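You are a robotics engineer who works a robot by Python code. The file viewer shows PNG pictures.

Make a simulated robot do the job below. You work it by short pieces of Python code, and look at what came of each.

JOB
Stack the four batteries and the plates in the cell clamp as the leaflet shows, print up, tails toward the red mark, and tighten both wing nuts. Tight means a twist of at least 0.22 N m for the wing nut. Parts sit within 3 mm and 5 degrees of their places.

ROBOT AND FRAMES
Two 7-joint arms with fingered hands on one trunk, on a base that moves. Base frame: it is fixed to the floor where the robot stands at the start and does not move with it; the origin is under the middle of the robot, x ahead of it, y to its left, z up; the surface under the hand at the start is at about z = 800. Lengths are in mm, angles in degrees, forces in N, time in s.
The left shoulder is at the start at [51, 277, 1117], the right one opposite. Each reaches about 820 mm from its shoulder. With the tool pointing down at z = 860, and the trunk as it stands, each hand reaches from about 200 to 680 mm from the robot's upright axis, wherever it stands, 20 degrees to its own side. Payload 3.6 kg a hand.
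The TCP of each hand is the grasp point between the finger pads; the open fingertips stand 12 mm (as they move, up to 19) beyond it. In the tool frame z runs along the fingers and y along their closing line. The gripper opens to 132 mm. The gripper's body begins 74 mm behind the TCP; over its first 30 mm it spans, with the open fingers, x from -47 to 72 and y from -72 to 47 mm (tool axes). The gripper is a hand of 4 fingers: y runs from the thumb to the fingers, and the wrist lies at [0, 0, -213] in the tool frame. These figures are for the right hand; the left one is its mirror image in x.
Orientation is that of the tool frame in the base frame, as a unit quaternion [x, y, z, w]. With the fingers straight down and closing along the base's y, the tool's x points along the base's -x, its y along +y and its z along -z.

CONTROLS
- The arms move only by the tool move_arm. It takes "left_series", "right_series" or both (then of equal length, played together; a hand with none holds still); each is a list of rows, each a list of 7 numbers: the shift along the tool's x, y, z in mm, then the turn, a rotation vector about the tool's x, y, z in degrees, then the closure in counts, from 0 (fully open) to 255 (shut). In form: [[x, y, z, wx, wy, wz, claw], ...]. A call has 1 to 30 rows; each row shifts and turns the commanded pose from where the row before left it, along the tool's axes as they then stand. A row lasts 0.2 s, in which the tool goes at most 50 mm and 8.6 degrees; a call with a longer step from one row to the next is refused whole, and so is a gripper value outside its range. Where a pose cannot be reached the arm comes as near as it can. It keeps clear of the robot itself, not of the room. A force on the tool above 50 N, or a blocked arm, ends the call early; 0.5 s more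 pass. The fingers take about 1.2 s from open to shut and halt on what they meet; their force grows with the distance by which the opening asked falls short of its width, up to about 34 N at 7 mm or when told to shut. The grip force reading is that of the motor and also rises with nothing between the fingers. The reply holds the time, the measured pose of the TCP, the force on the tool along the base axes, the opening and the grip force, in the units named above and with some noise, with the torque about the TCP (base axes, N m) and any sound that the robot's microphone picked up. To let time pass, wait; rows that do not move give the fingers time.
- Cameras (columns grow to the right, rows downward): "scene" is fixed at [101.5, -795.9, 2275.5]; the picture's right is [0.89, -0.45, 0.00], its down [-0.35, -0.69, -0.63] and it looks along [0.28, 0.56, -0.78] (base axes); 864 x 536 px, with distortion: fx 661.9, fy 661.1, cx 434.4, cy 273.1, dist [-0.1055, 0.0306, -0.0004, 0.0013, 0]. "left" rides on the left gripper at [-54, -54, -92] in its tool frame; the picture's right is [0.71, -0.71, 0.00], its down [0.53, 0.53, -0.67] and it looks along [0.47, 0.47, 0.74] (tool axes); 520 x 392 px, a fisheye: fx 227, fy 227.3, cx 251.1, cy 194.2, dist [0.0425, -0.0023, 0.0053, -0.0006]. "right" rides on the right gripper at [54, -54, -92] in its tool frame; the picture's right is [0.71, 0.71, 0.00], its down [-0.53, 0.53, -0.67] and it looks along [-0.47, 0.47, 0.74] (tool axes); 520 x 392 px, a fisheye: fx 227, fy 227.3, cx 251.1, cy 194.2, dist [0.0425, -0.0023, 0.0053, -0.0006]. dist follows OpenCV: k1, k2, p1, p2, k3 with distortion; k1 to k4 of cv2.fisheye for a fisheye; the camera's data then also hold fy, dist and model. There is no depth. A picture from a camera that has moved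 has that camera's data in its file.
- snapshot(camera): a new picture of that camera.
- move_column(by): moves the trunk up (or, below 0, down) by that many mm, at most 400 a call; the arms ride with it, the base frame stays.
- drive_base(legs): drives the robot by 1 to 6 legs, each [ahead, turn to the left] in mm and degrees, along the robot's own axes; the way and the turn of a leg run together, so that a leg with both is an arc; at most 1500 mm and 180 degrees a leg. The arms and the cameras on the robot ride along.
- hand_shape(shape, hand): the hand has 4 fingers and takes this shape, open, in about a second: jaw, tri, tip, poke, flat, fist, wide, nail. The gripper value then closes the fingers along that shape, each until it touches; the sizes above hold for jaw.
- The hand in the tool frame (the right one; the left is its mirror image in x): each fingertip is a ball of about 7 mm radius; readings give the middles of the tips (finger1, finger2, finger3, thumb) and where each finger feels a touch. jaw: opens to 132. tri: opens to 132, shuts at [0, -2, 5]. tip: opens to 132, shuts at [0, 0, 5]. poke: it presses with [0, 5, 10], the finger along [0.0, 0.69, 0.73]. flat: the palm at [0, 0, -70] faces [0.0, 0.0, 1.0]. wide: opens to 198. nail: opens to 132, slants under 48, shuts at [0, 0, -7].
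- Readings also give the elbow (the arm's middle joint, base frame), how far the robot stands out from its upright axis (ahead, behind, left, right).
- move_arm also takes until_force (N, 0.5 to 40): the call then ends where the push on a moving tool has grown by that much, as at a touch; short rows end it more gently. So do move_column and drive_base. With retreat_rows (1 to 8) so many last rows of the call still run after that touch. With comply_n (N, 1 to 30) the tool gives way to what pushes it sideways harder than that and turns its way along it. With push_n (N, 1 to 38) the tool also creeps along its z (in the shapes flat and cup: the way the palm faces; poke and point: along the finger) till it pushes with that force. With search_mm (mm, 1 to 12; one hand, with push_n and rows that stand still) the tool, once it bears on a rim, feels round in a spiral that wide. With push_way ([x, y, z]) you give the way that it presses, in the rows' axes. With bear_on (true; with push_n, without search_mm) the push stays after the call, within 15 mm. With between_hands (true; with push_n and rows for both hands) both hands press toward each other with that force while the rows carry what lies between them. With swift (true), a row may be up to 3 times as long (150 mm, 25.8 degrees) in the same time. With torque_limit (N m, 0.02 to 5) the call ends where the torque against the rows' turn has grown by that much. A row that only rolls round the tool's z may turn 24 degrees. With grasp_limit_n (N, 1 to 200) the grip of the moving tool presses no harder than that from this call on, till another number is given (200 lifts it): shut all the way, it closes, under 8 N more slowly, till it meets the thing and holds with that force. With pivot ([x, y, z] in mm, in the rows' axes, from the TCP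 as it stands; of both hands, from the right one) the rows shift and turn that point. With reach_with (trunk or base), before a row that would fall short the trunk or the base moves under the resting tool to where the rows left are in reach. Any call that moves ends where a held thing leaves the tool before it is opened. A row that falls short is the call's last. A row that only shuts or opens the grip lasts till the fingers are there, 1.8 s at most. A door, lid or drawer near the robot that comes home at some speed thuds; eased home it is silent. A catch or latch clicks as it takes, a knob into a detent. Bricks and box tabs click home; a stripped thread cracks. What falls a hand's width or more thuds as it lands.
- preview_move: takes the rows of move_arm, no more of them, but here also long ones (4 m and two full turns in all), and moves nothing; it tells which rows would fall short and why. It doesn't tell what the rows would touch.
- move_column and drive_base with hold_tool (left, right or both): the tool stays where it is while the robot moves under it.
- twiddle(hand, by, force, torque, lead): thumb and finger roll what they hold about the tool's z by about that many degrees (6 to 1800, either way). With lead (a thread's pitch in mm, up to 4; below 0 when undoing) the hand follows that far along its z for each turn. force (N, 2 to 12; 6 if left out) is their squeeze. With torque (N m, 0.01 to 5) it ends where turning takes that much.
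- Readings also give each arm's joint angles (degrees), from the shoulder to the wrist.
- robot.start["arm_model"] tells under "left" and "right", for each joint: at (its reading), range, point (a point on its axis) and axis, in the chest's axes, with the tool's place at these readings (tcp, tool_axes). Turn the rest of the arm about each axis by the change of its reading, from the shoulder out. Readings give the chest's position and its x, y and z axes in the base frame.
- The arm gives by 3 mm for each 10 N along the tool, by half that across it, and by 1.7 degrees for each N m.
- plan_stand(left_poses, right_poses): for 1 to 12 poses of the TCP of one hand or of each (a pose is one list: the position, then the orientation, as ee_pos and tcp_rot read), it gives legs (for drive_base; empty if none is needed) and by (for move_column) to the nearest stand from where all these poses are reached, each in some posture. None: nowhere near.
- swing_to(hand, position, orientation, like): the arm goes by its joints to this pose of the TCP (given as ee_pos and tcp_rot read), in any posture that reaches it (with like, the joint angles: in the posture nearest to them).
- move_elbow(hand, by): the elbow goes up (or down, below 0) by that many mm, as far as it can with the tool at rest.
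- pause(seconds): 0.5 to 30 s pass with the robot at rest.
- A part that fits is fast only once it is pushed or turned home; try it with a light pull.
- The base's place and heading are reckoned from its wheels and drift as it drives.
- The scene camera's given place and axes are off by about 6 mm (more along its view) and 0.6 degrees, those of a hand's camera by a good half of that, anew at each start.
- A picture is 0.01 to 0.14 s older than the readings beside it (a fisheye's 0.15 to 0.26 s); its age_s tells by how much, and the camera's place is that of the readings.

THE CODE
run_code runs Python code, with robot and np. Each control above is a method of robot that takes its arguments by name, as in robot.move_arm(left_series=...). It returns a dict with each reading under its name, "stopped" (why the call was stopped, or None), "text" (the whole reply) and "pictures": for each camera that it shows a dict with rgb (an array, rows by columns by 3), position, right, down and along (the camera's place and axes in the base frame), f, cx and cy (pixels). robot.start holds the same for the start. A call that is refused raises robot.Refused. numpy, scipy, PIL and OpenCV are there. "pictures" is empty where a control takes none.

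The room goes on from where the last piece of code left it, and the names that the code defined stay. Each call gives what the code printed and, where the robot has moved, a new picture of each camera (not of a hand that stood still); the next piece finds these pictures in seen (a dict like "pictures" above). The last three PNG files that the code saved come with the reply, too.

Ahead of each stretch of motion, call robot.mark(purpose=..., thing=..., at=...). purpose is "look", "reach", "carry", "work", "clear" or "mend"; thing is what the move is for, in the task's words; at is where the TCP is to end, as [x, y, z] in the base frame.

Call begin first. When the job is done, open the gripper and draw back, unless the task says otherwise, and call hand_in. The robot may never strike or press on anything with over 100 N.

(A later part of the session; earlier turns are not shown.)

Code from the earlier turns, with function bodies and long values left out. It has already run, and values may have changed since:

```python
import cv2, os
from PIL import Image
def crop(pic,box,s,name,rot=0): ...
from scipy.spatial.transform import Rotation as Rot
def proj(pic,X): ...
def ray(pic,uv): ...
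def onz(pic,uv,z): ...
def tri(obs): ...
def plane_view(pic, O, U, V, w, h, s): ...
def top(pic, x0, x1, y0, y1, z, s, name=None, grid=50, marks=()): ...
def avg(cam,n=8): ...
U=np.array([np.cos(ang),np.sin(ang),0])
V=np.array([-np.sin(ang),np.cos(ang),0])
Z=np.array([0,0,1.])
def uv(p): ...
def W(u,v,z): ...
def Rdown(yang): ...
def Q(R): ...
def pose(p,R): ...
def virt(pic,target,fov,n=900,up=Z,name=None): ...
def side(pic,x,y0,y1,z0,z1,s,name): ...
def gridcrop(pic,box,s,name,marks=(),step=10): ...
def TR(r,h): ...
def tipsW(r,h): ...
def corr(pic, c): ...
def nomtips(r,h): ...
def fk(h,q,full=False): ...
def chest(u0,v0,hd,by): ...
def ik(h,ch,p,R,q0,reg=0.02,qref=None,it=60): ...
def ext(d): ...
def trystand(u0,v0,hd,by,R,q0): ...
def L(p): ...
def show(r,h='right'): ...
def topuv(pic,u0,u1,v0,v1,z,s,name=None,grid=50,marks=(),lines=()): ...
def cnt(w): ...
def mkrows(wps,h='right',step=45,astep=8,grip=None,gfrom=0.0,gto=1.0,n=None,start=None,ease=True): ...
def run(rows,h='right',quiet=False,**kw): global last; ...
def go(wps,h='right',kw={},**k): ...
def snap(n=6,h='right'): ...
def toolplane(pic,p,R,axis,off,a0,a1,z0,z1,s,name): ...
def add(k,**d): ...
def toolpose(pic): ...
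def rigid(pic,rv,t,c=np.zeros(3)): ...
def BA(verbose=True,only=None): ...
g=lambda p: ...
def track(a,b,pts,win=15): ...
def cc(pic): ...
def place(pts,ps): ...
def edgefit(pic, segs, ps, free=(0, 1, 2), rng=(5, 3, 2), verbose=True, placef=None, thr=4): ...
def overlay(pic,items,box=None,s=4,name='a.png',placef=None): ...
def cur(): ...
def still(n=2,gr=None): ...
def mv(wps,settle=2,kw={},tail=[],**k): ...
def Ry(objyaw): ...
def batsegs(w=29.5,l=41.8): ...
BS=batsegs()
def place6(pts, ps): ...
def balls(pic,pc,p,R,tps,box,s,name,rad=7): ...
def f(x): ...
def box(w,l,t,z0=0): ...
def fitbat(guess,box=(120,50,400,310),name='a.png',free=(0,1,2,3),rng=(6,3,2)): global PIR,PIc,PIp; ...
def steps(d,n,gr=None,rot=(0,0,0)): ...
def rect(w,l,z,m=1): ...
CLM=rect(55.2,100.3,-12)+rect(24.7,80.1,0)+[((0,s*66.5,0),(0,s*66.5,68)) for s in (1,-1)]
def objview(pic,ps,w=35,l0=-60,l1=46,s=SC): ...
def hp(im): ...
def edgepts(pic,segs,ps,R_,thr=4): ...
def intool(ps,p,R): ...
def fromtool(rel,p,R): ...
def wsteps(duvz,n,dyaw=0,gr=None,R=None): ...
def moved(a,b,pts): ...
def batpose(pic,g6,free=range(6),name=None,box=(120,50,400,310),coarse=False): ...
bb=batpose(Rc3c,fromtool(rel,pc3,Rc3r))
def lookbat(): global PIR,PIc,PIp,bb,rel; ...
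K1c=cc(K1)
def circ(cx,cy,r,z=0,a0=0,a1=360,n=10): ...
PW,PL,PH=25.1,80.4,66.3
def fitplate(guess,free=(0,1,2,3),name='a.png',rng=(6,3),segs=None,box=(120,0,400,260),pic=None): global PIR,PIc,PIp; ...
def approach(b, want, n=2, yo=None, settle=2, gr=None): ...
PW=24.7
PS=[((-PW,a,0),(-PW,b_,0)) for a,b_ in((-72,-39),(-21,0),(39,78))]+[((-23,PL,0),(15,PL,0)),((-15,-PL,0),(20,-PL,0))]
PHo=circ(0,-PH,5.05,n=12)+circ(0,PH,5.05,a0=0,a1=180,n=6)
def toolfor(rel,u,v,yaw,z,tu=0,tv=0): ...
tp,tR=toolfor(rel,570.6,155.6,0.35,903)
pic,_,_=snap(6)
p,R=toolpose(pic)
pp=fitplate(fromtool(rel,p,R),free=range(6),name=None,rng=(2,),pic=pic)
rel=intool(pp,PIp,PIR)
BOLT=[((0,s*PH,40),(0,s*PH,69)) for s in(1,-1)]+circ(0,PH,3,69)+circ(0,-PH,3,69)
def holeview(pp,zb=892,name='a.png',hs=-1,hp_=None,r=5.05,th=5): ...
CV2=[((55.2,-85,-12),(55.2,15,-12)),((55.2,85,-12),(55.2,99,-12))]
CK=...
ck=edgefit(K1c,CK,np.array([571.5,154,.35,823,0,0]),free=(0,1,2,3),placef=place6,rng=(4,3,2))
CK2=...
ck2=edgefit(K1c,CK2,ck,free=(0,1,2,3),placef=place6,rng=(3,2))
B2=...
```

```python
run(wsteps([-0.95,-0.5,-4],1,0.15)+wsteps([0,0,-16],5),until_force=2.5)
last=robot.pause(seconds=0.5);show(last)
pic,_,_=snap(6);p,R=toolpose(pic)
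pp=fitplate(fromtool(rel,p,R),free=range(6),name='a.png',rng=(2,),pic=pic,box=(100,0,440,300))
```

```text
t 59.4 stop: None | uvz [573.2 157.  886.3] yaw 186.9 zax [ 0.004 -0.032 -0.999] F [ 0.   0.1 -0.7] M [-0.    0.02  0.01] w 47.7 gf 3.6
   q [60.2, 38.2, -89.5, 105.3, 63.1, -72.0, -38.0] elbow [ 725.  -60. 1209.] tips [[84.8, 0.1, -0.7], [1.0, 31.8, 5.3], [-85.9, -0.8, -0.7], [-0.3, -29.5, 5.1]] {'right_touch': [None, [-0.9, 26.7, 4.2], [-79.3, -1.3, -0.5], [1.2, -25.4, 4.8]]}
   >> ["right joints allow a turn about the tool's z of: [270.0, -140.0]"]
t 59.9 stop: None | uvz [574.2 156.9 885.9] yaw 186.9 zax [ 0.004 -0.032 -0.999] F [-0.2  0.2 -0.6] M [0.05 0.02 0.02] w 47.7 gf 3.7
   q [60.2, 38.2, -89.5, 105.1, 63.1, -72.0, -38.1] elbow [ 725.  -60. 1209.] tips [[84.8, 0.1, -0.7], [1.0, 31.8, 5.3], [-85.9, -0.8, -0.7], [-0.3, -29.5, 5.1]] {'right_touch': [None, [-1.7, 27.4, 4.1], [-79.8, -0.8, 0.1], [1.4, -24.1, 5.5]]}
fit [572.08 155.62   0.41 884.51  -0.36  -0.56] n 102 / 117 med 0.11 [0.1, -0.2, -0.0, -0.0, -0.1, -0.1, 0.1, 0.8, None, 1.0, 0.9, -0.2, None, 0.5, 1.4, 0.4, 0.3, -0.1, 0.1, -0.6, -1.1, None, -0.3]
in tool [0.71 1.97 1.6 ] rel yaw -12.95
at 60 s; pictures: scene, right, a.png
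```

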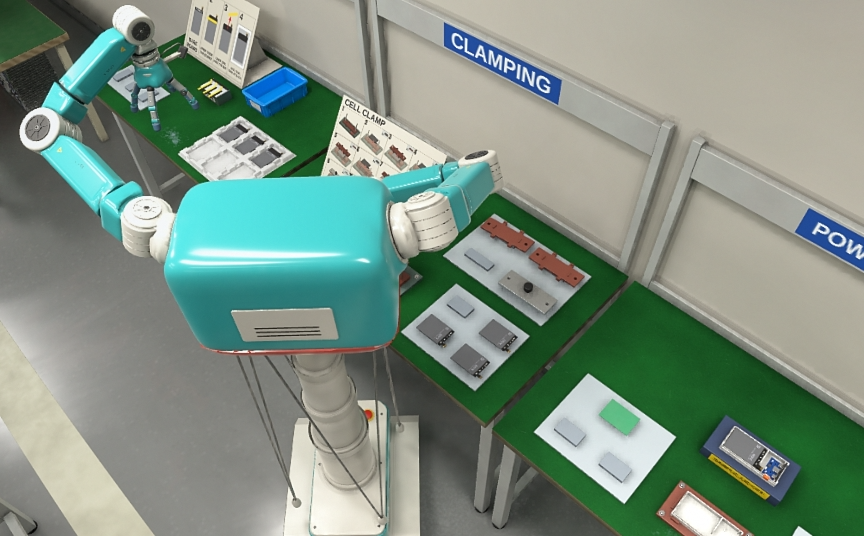

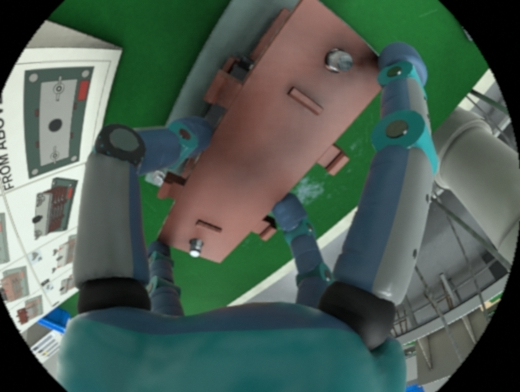

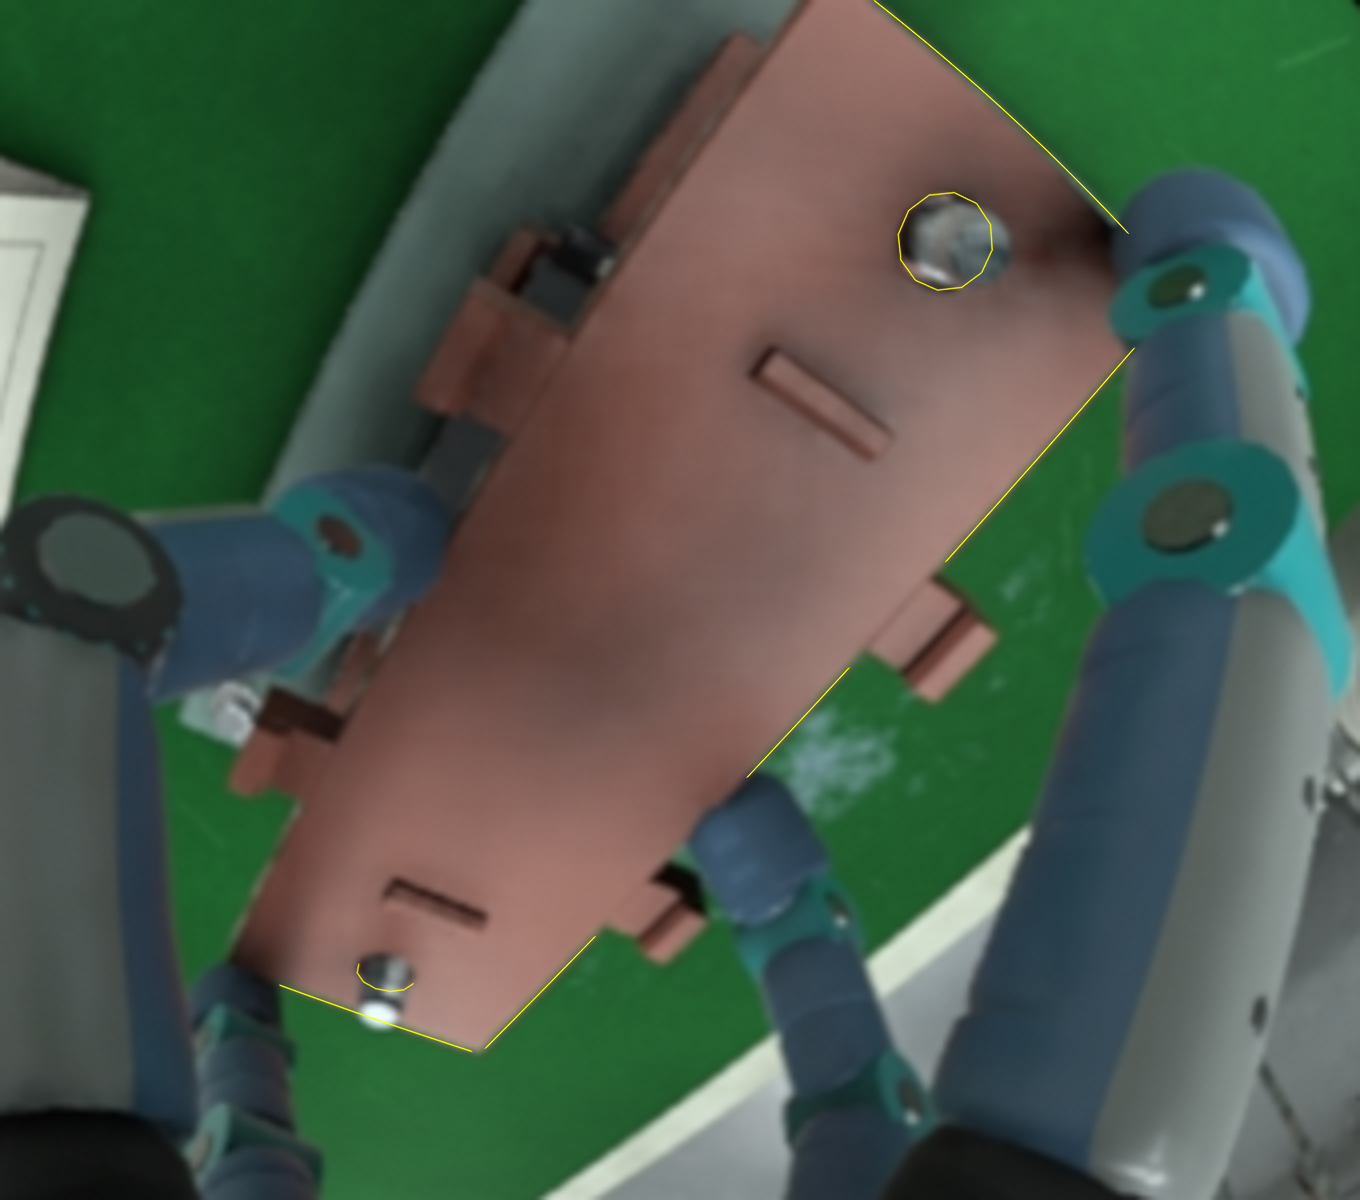

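```python
run(wsteps([-0.3,0,-5],1,-0.4)+wsteps([0,0,-41.5],9),until_force=3)
pic,_,_=snap(4);PIc=cc(pic)
```

```text
t 62.7 stop: stopped in row 10 (right hand): the force on the tool changed by as much as was asked; the commanded pose now lies on the row's line, as far along as the tool got | uvz [573.5 156.9 841.5] yaw 186.9 zax [ 0.002 -0.033 -0.999] F [-0.9  0.2 -1. ] M [ 0.01 -0.    0.05] w 48.4 gf 3.9
   q [56.5, 34.9, -91.5, 98.5, 59.8, -68.2, -40.1] elbow [ 713.  -57. 1182.] tips [[84.8, 0.1, -0.7], [0.3, 31.4, 5.2], [-85.9, -0.8, -0.7], [-0.3, -29.5, 5.1]] {'right_touch': [None, [-1.4, 27.2, 6.3], [-79.8, -1.0, 0.8], [0.8, -25.2, 4.8]]}
   >> ["right joints allow a turn about the tool's z of: [270.0, -150.0]", "stopped in row 10 (right hand): the force on the tool changed by as much as was asked; the commanded pose now lies on the row's line, as far along as the tool got"]
at 63 s; pictures: scene, right
```

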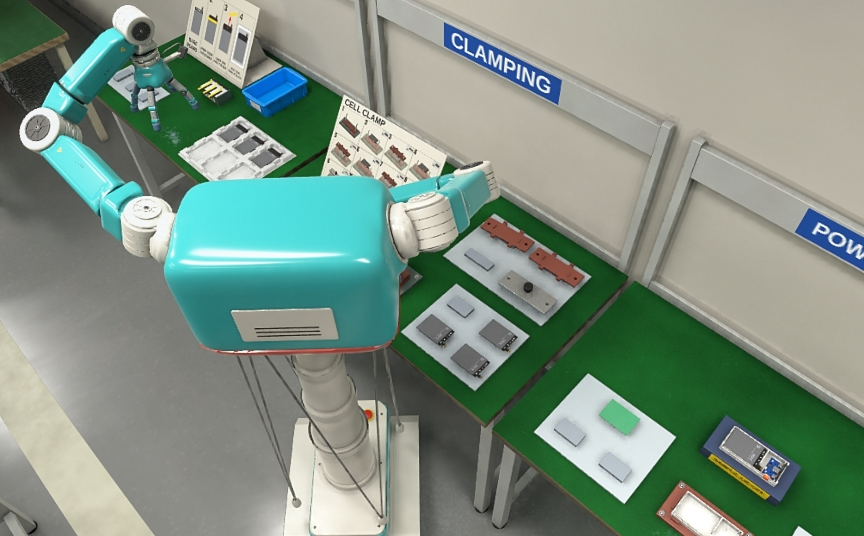

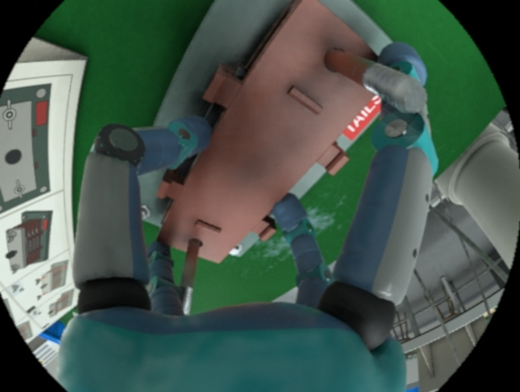

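```python
robot.mark(purpose='clear',thing='first plate',at=L(W(571,156,912)))
gg=cnt(76)
run(still(2,gg)+wsteps([0,0,12],1,gr=gg)+wsteps([0,0,50],2,gr=gg)+wsteps([0,0,9],1,gr=gg)+still(2,gg))
K3,_,_=snap(6);K3c=cc(K3)
CK2=[((-22,-PL,0),(22,-PL,0)),((-22,PL,0),(-5,PL,0)),((-PW,46,0),(-PW,78,0)),((-PW,-78,0),(-PW,-40,0)),((-PW,-20,0),(-PW,20,0))]
ck=edgefit(K3c,CK,np.array([571.5,155,.35,821,0,0]),free=(0,1,2,3),placef=place6,rng=(4,3,2))
ck2=edgefit(K3c,CK2,ck+[0,0,0,11,0,0],free=(0,1,2,3),placef=place6,rng=(4,3,2))
topuv(K3c,510,640,50,260,ck2[3],6,'a.png',grid=10,marks=[ck[:2]]);
```

```text
t 65.4 stop: None | uvz [573.4 154.7 912.8] yaw 186.9 zax [ 0.004 -0.032 -0.999] F [-0.4  0.6 -0.4] M [-0.03 -0.01 -0.01] w 75.0 gf 0.1
   q [61.9, 40.0, -87.6, 109.2, 65.0, -74.6, -36.9] elbow [ 728.  -59. 1224.] tips [[94.3, 0.1, -6.8], [-0.1, 43.5, 4.9], [-96.5, 0.1, -8.9], [0.0, -43.7, 5.9]] {}
   >> ["right joints allow a turn about the tool's z of: [240.0, -140.0]"]
fit [572.01 156.08   0.24 822.22   0.     0.  ] n 202 / 243 med 0.12 [0.1, -0.1, -0.0, 0.3]
fit [569.25 155.74  -0.17 835.26   0.     0.  ] n 80 / 85 med 0.14 [-0.0, 0.0, -1.9, 0.0, -0.0]
at 65 s; pictures: scene, right, a.png
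```

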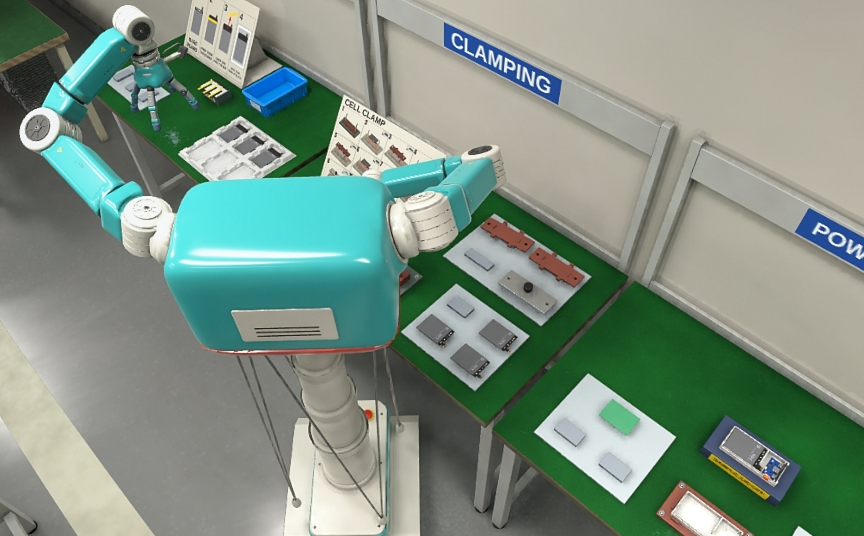

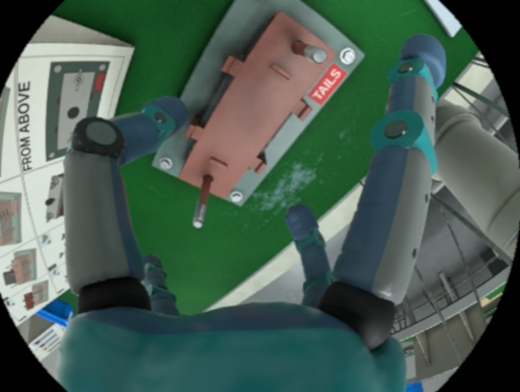

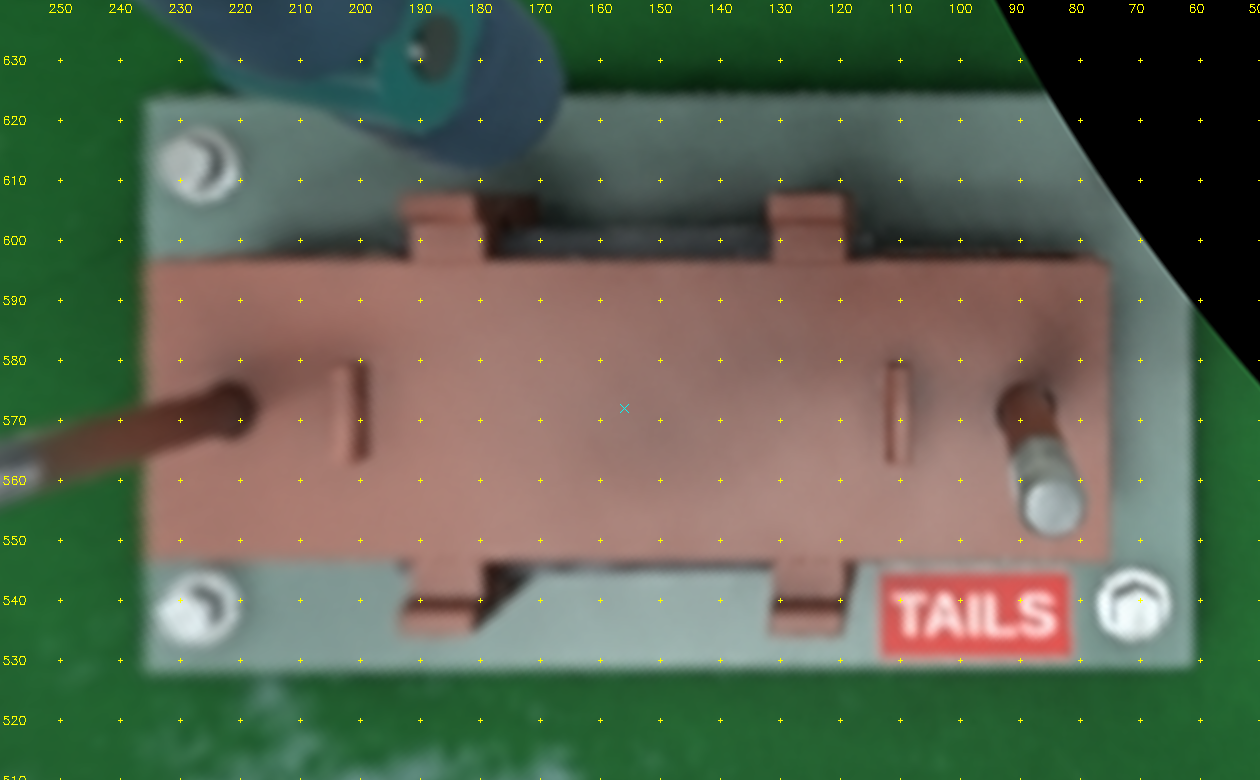

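```python
STK=np.array([571.7,155.6,0.1,835.0])
robot.mark(purpose='reach',thing='second battery',at=L(W(517,-97,822)))
wp=[(W(535,0,912),None),(W(518,-90,885),Ry(0.5)),(W(517,-97,852),None)]
print(robot.preview_move(right_series=mkrows(wp,start=cur()))['text'])
mv(wp,grip=cnt(78))
def findbat(g):
    global PIc,PIp,PIR,bb
    pic,_,_=snap(5);PIc=cc(pic);PIp,PIR=toolpose(pic)
    bb=batpose(PIc,g,free=(0,1,2,3),name='a.png',coarse=True,box=(130,20,400,290))
    print('in tool',intool(bb,PIp,PIR)[0].round(2),'rel yaw',round(np.degrees(np.arctan2(PIR[1,1],PIR[0,1]))%360-199.4-bb[2],2))
findbat([517.5,-97.5,0.7,820.3])
```

```text
every row is in reach
right fingertips at the last pose, as now bent (base frame): [[528.0, -13.0, 860.0], [475.0, 77.0, 848.0], [509.0, 176.0, 862.0], [562.0, 85.0, 847.0]]
t 68.2 stop: None | uvz [517.7 -94.9 853.6] yaw 185.75 zax [ 0.001 -0.002 -1.   ] F [0.2 0.6 0.3] M [-0.06  0.    0.  ] w 76.7 gf 0.1
   q [44.6, 61.6, -115.8, 137.1, 19.6, -65.8, -13.3] elbow [ 733. -220. 1210.] tips [[94.3, 0.1, -6.8], [-0.5, 44.8, 5.5], [-96.5, 0.1, -8.9], [-0.5, -45.3, 6.1]] {}
   >> ["right joints allow a turn about the tool's z of: [300.0, -190.0]"]
   cam-derived [518.4 -96.3 852.1] 185.74
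bat [519.91 -96.55   0.67 820.61   0.     0.  ] med 0.11 [0.99, 0.98, 0.93, 0.91] 91
in tool [-0.23 -1.38 31.45] rel yaw -14.33
at 68 s; pictures: scene, right, a.png
```

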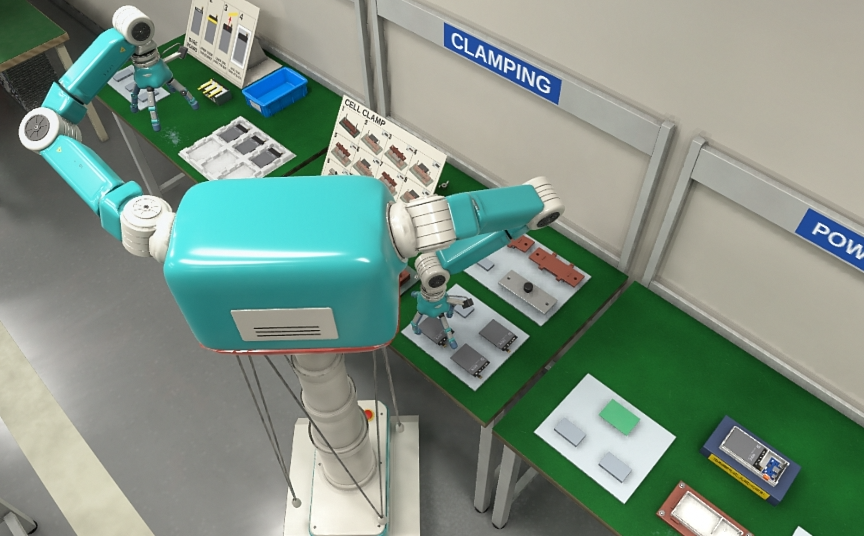

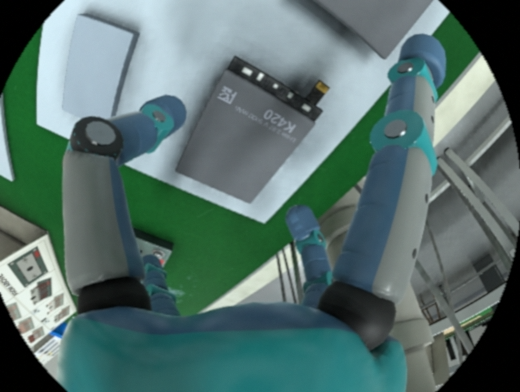

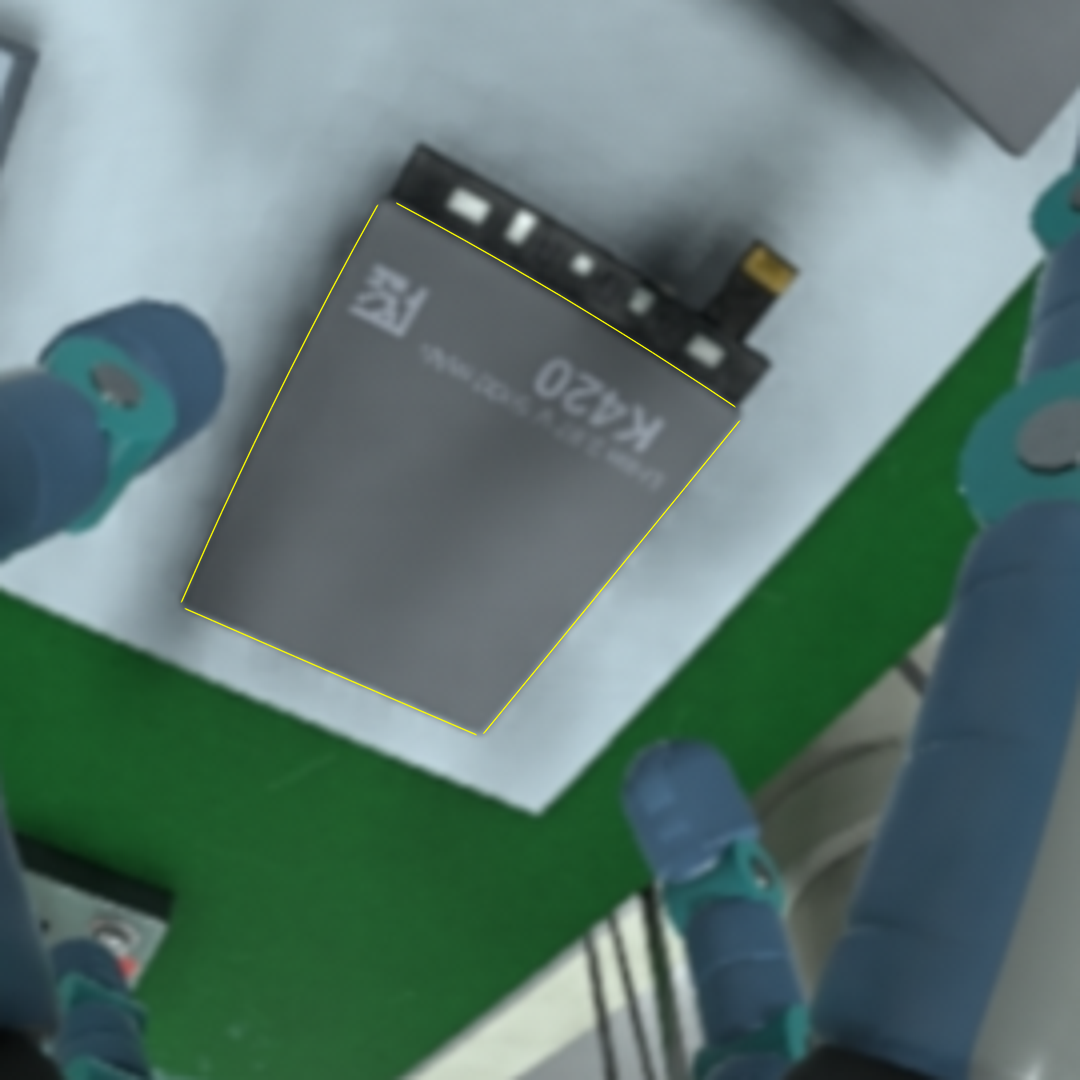

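```python
approach(bb,[0,2.4,2.2])
findbat(bb)
```

```text
t 69.2 stop: None | uvz [519.8 -95.9 824.9] yaw 185.84 zax [-0.004  0.003 -1.   ] F [-0.2  0.2  0.5] M [-0.01 -0.02  0.06] w 76.7 gf 0.0
   q [42.3, 59.7, -115.7, 130.9, 18.3, -61.4, -14.0] elbow [ 732. -217. 1197.] tips [[94.3, 0.1, -6.8], [-0.5, 44.8, 5.5], [-96.5, 0.1, -8.9], [-0.5, -45.3, 6.1]] {}
   >> ["right joints allow a turn about the tool's z of: [300.0, -190.0]"]
bat [519.24 -96.48   0.7  821.04   0.     0.  ] med 0.1 [1.0, 0.99, 0.94, 0.96] 90
in tool [0.16 2.3  1.76] rel yaw -14.28
at 69 s; pictures: scene, right, a.png
```

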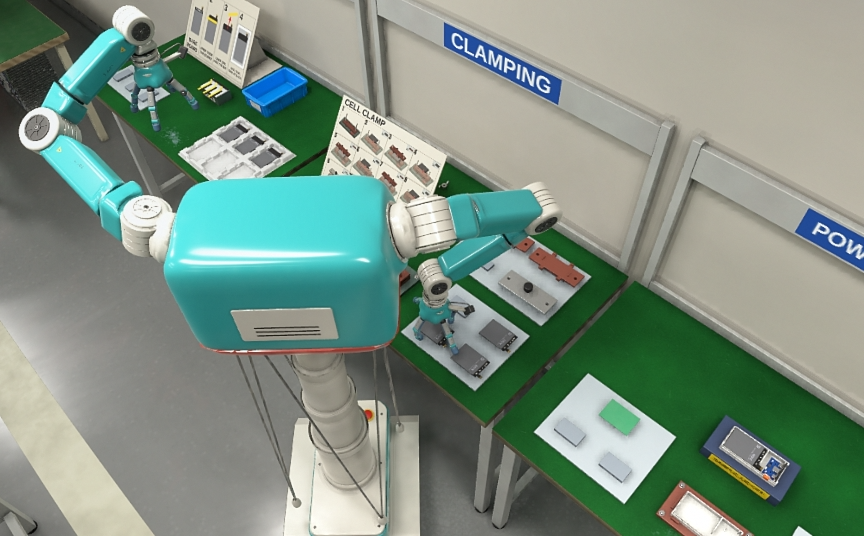

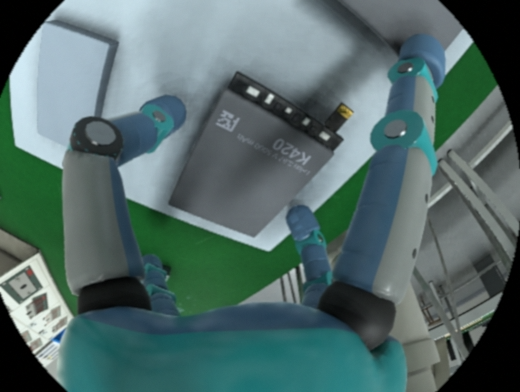

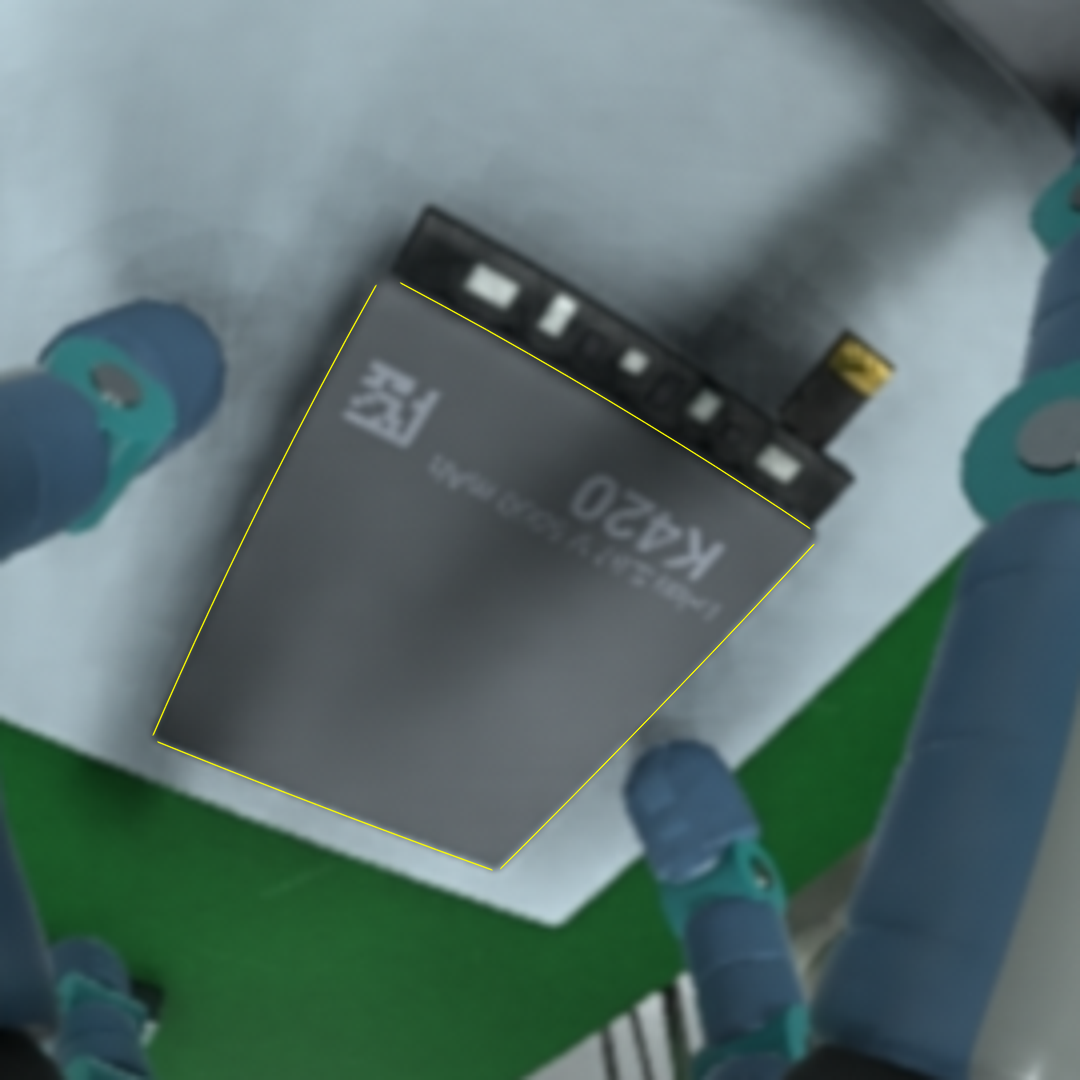

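```python
def goodgrip(r,wlo,whi):
    t=r.get('right_touch');return t and t[1] and t[3] and wlo<r['right_grip_width']<whi and all(3<t[i][2]<7.5 for i in(1,3))
rel=intool(bb,PIp,PIR)
r=run(still(1,255)+still(1,255),grasp_limit_n=4)
assert goodgrip(r,55,62)
robot.mark(purpose='carry',thing='second battery',at=L(W(571,156,842)))
tp,tR=toolfor(rel,STK[0]-.3,STK[1]-.7,STK[2],905)
p,R=cur();c=uv(p)
mv([(p+[0,0,8],None),(W(c[0]+5,c[1]+12,875),None),(W(550,40,915),tR),(tp+W(-2,-8,6),tR),(tp,tR)],step=38)
lookbat()
PV=[((-22,-PL,0),(22,-PL,0)),((PW+.3,-78,0),(PW+.3,-40,0)),((PW+.3,-20,0),(PW+.3,15,0))]
CKv=[((55.2,-70,-12),(55.2,30,-12)),((-45,-100.3,-12),(20,-100.3,-12)),((-55.2,-98,-12),(-55.2,-60,-12))]
overlay(PIc,[(BS,bb),(CKv,np.array([572,156,.3,822,0,0])),(PV,np.r_[STK,0,0])],(130,0,420,290),4,'a.png',place6)
topuv(PIc,510,640,50,230,STK[3],7,'b.png',grid=10,marks=[STK[:2]]);
```

```text
t 70.9 stop: None | uvz [519.8 -95.8 824.9] yaw 185.84 zax [-0.004 -0.    -1.   ] F [-0.  -0.3  0.5] M [-0.03 -0.03  0.  ] w 56.8 gf 3.8
   q [42.4, 59.7, -115.7, 130.9, 18.4, -61.4, -14.1] elbow [ 734. -219. 1200.] tips [[89.9, 0.1, -2.8], [-0.7, 37.2, 4.8], [-85.2, -0.4, -1.4], [0.1, -34.8, 6.2]] {'right_touch': [[90.8, 0.0, 1.8], [-0.9, 31.9, 5.2], None, [1.8, -29.6, 5.6]]}
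   >> ["right joints allow a turn about the tool's z of: [300.0, -190.0]"]
t 73.6 stop: None | uvz [570.  155.5 907.6] yaw 185.27 zax [-0.006  0.011 -1.   ] F [ 0.4  0.3 -0.7] M [-0.02  0.01  0.  ] w 57.0 gf 4.2
   q [69.4, 40.4, -98.0, 110.4, 65.9, -64.3, -30.2] elbow [ 735.  -45. 1253.] tips [[88.7, 0.0, -2.7], [-0.7, 37.2, 4.8], [-82.8, 0.0, 0.0], [-0.1, -34.6, 5.8]] {'right_touch': [None, [-1.3, 32.0, 5.1], None, [1.2, -30.4, 5.7]]}
   >> ["right joints allow a turn about the tool's z of: [250.0, -170.0]"]
   cam-derived [570.4 155.9 907.7] 185.31
bat [568.41 155.54  -1.31 906.23   2.22   0.41] med 0.11 [0.99, 0.98, 0.86, 0.95] 76
rel [0.8  1.83 1.52] tcp [570.4 155.9 907.7]
at 74 s; pictures: scene, right, a.png, b.png
```

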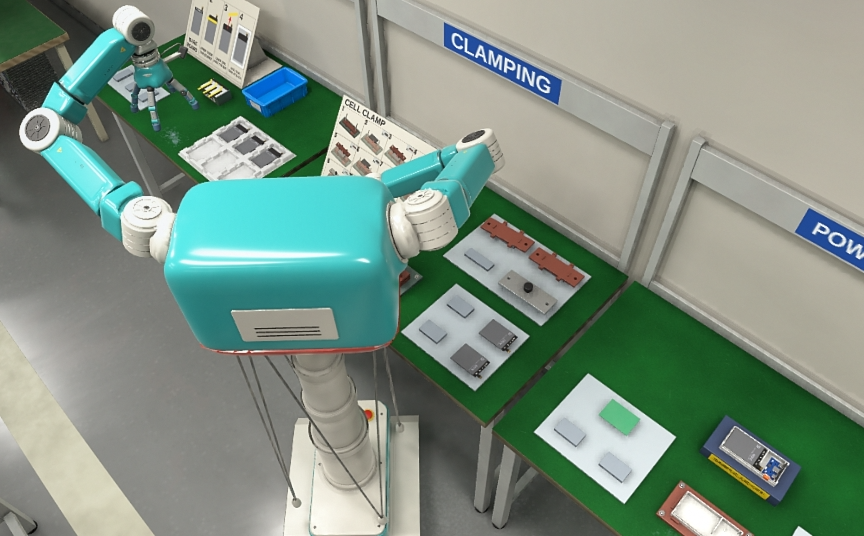

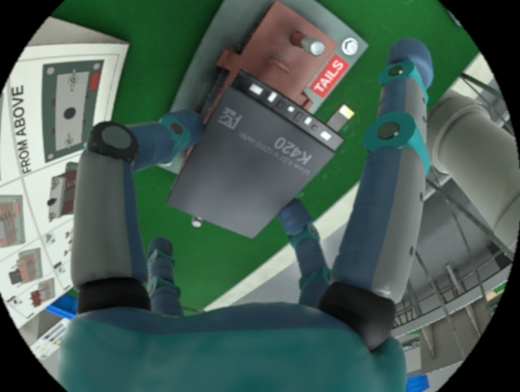

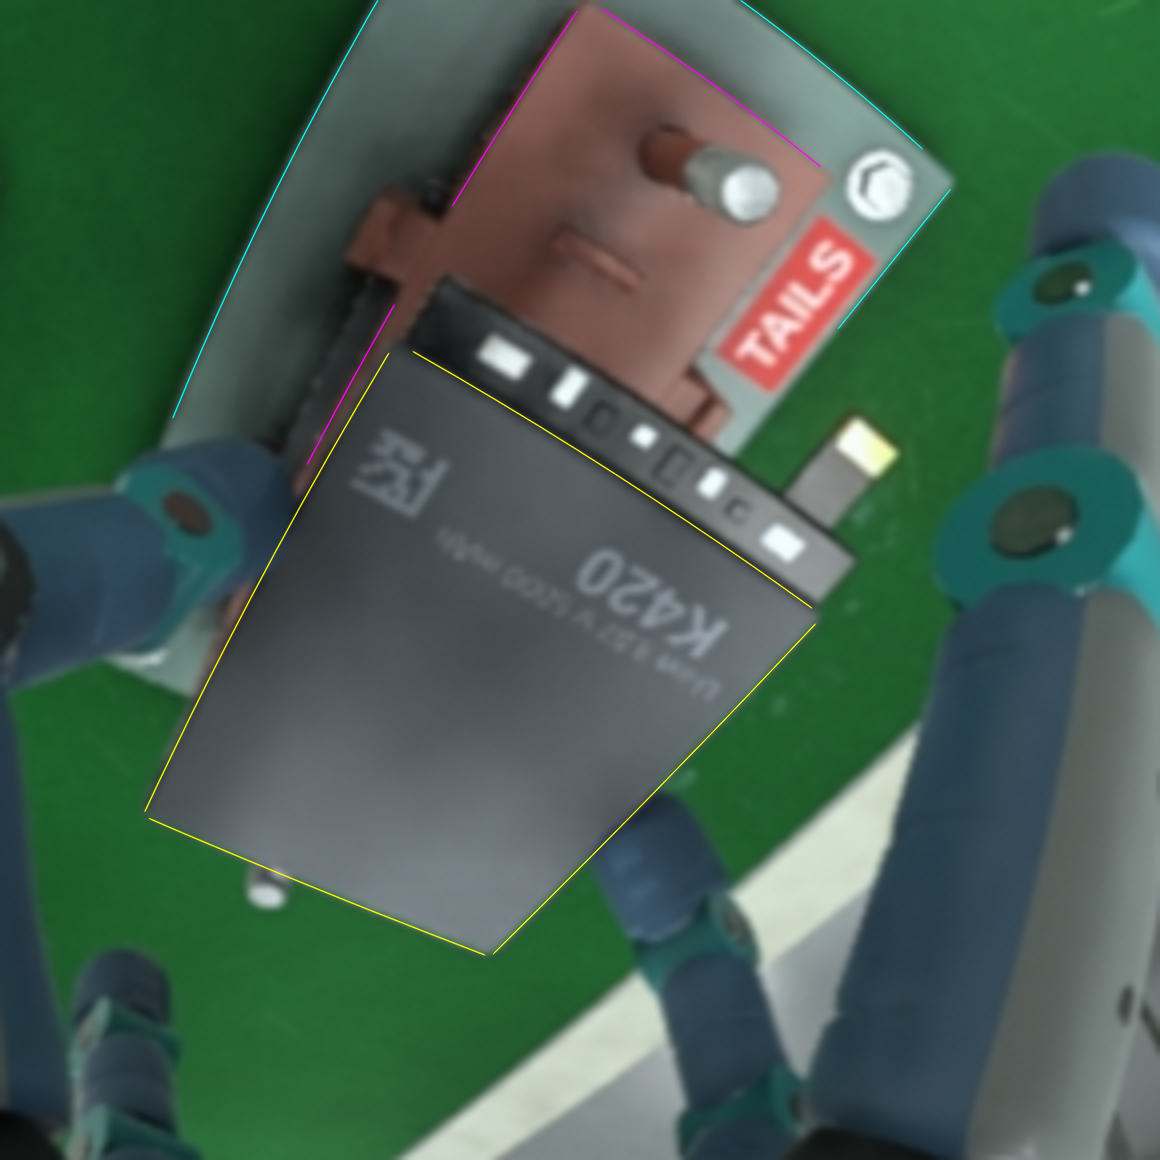

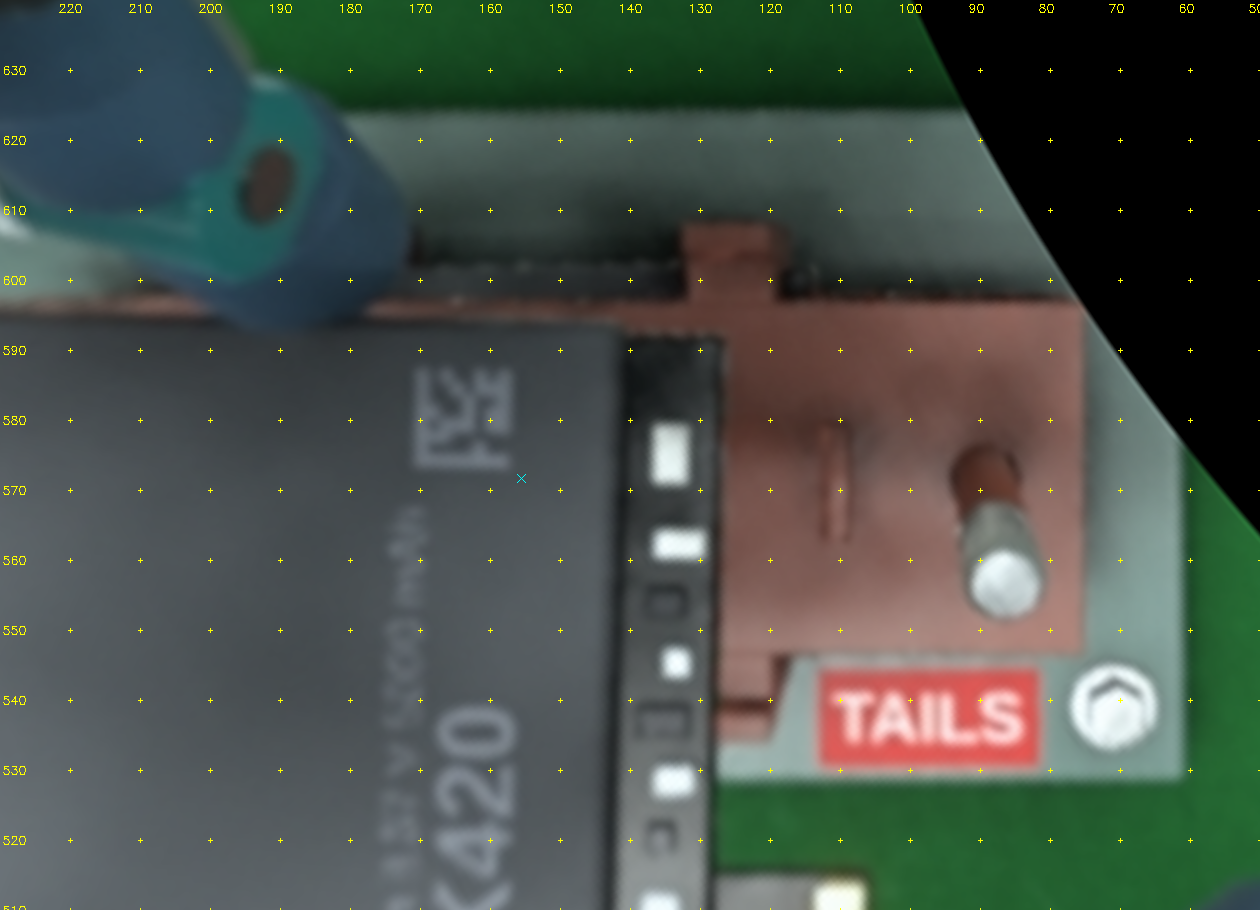

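```python
def descend_to(z,du=-.3,dv=-.7,step=22):
    tp,tR=toolfor(rel,STK[0]+du,STK[1]+dv,STK[2],z)
    rows=mkrows([(np.r_[tp[:2],PIp[2]-8],tR),(tp,tR)],start=(PIp,PIR),step=step)
    run(rows+still(2))
descend_to(STK[3]+5+6.5)
lookbat()
PV=[((-20,-PL,0),(20,-PL,0)),((PW+.3,-70,0),(PW+.3,-46,0)),((-PW,-66,0),(-PW,-56,0)),((-PW,62,0),(-PW,78,0)),((-22,PL,0),(-5,PL,0))]
overlay(PIc,[(BS,bb),(PV,np.r_[STK,0,0])],(130,0,420,290),4,'a.png',place6)
topuv(PIc,510,640,50,250,STK[3],6.5,'b.png',grid=10,marks=[STK[:2]]);
```

```text
t 74.9 stop: None | uvz [574.9 152.3 847.4] yaw 187.06 zax [ 0.001 -0.034 -0.999] F [-0.1 -0.2 -0.2] M [ 0.01 -0.   -0.01] w 57.0 gf 4.0
   q [65.0, 34.8, -101.8, 99.7, 64.4, -60.6, -35.2] elbow [ 716.  -34. 1224.] tips [[88.7, 0.0, -2.7], [-0.7, 37.2, 4.8], [-82.8, 0.0, 0.0], [-0.1, -34.6, 5.8]] {'right_touch': [None, [-1.4, 32.1, 4.4], None, [1.2, -29.7, 5.8]]}
   >> ["right joints allow a turn about the tool's z of: [280.0, -160.0]"]
bat [572.33 150.34   0.13 844.88  -0.55  -0.47] med 0.11 [1.0, 0.98, 0.87, 0.94] 53
rel [0.8  1.73 1.56] tcp [574.2 150.8 846.4]
at 75 s; pictures: scene, right, a.png, b.png
```

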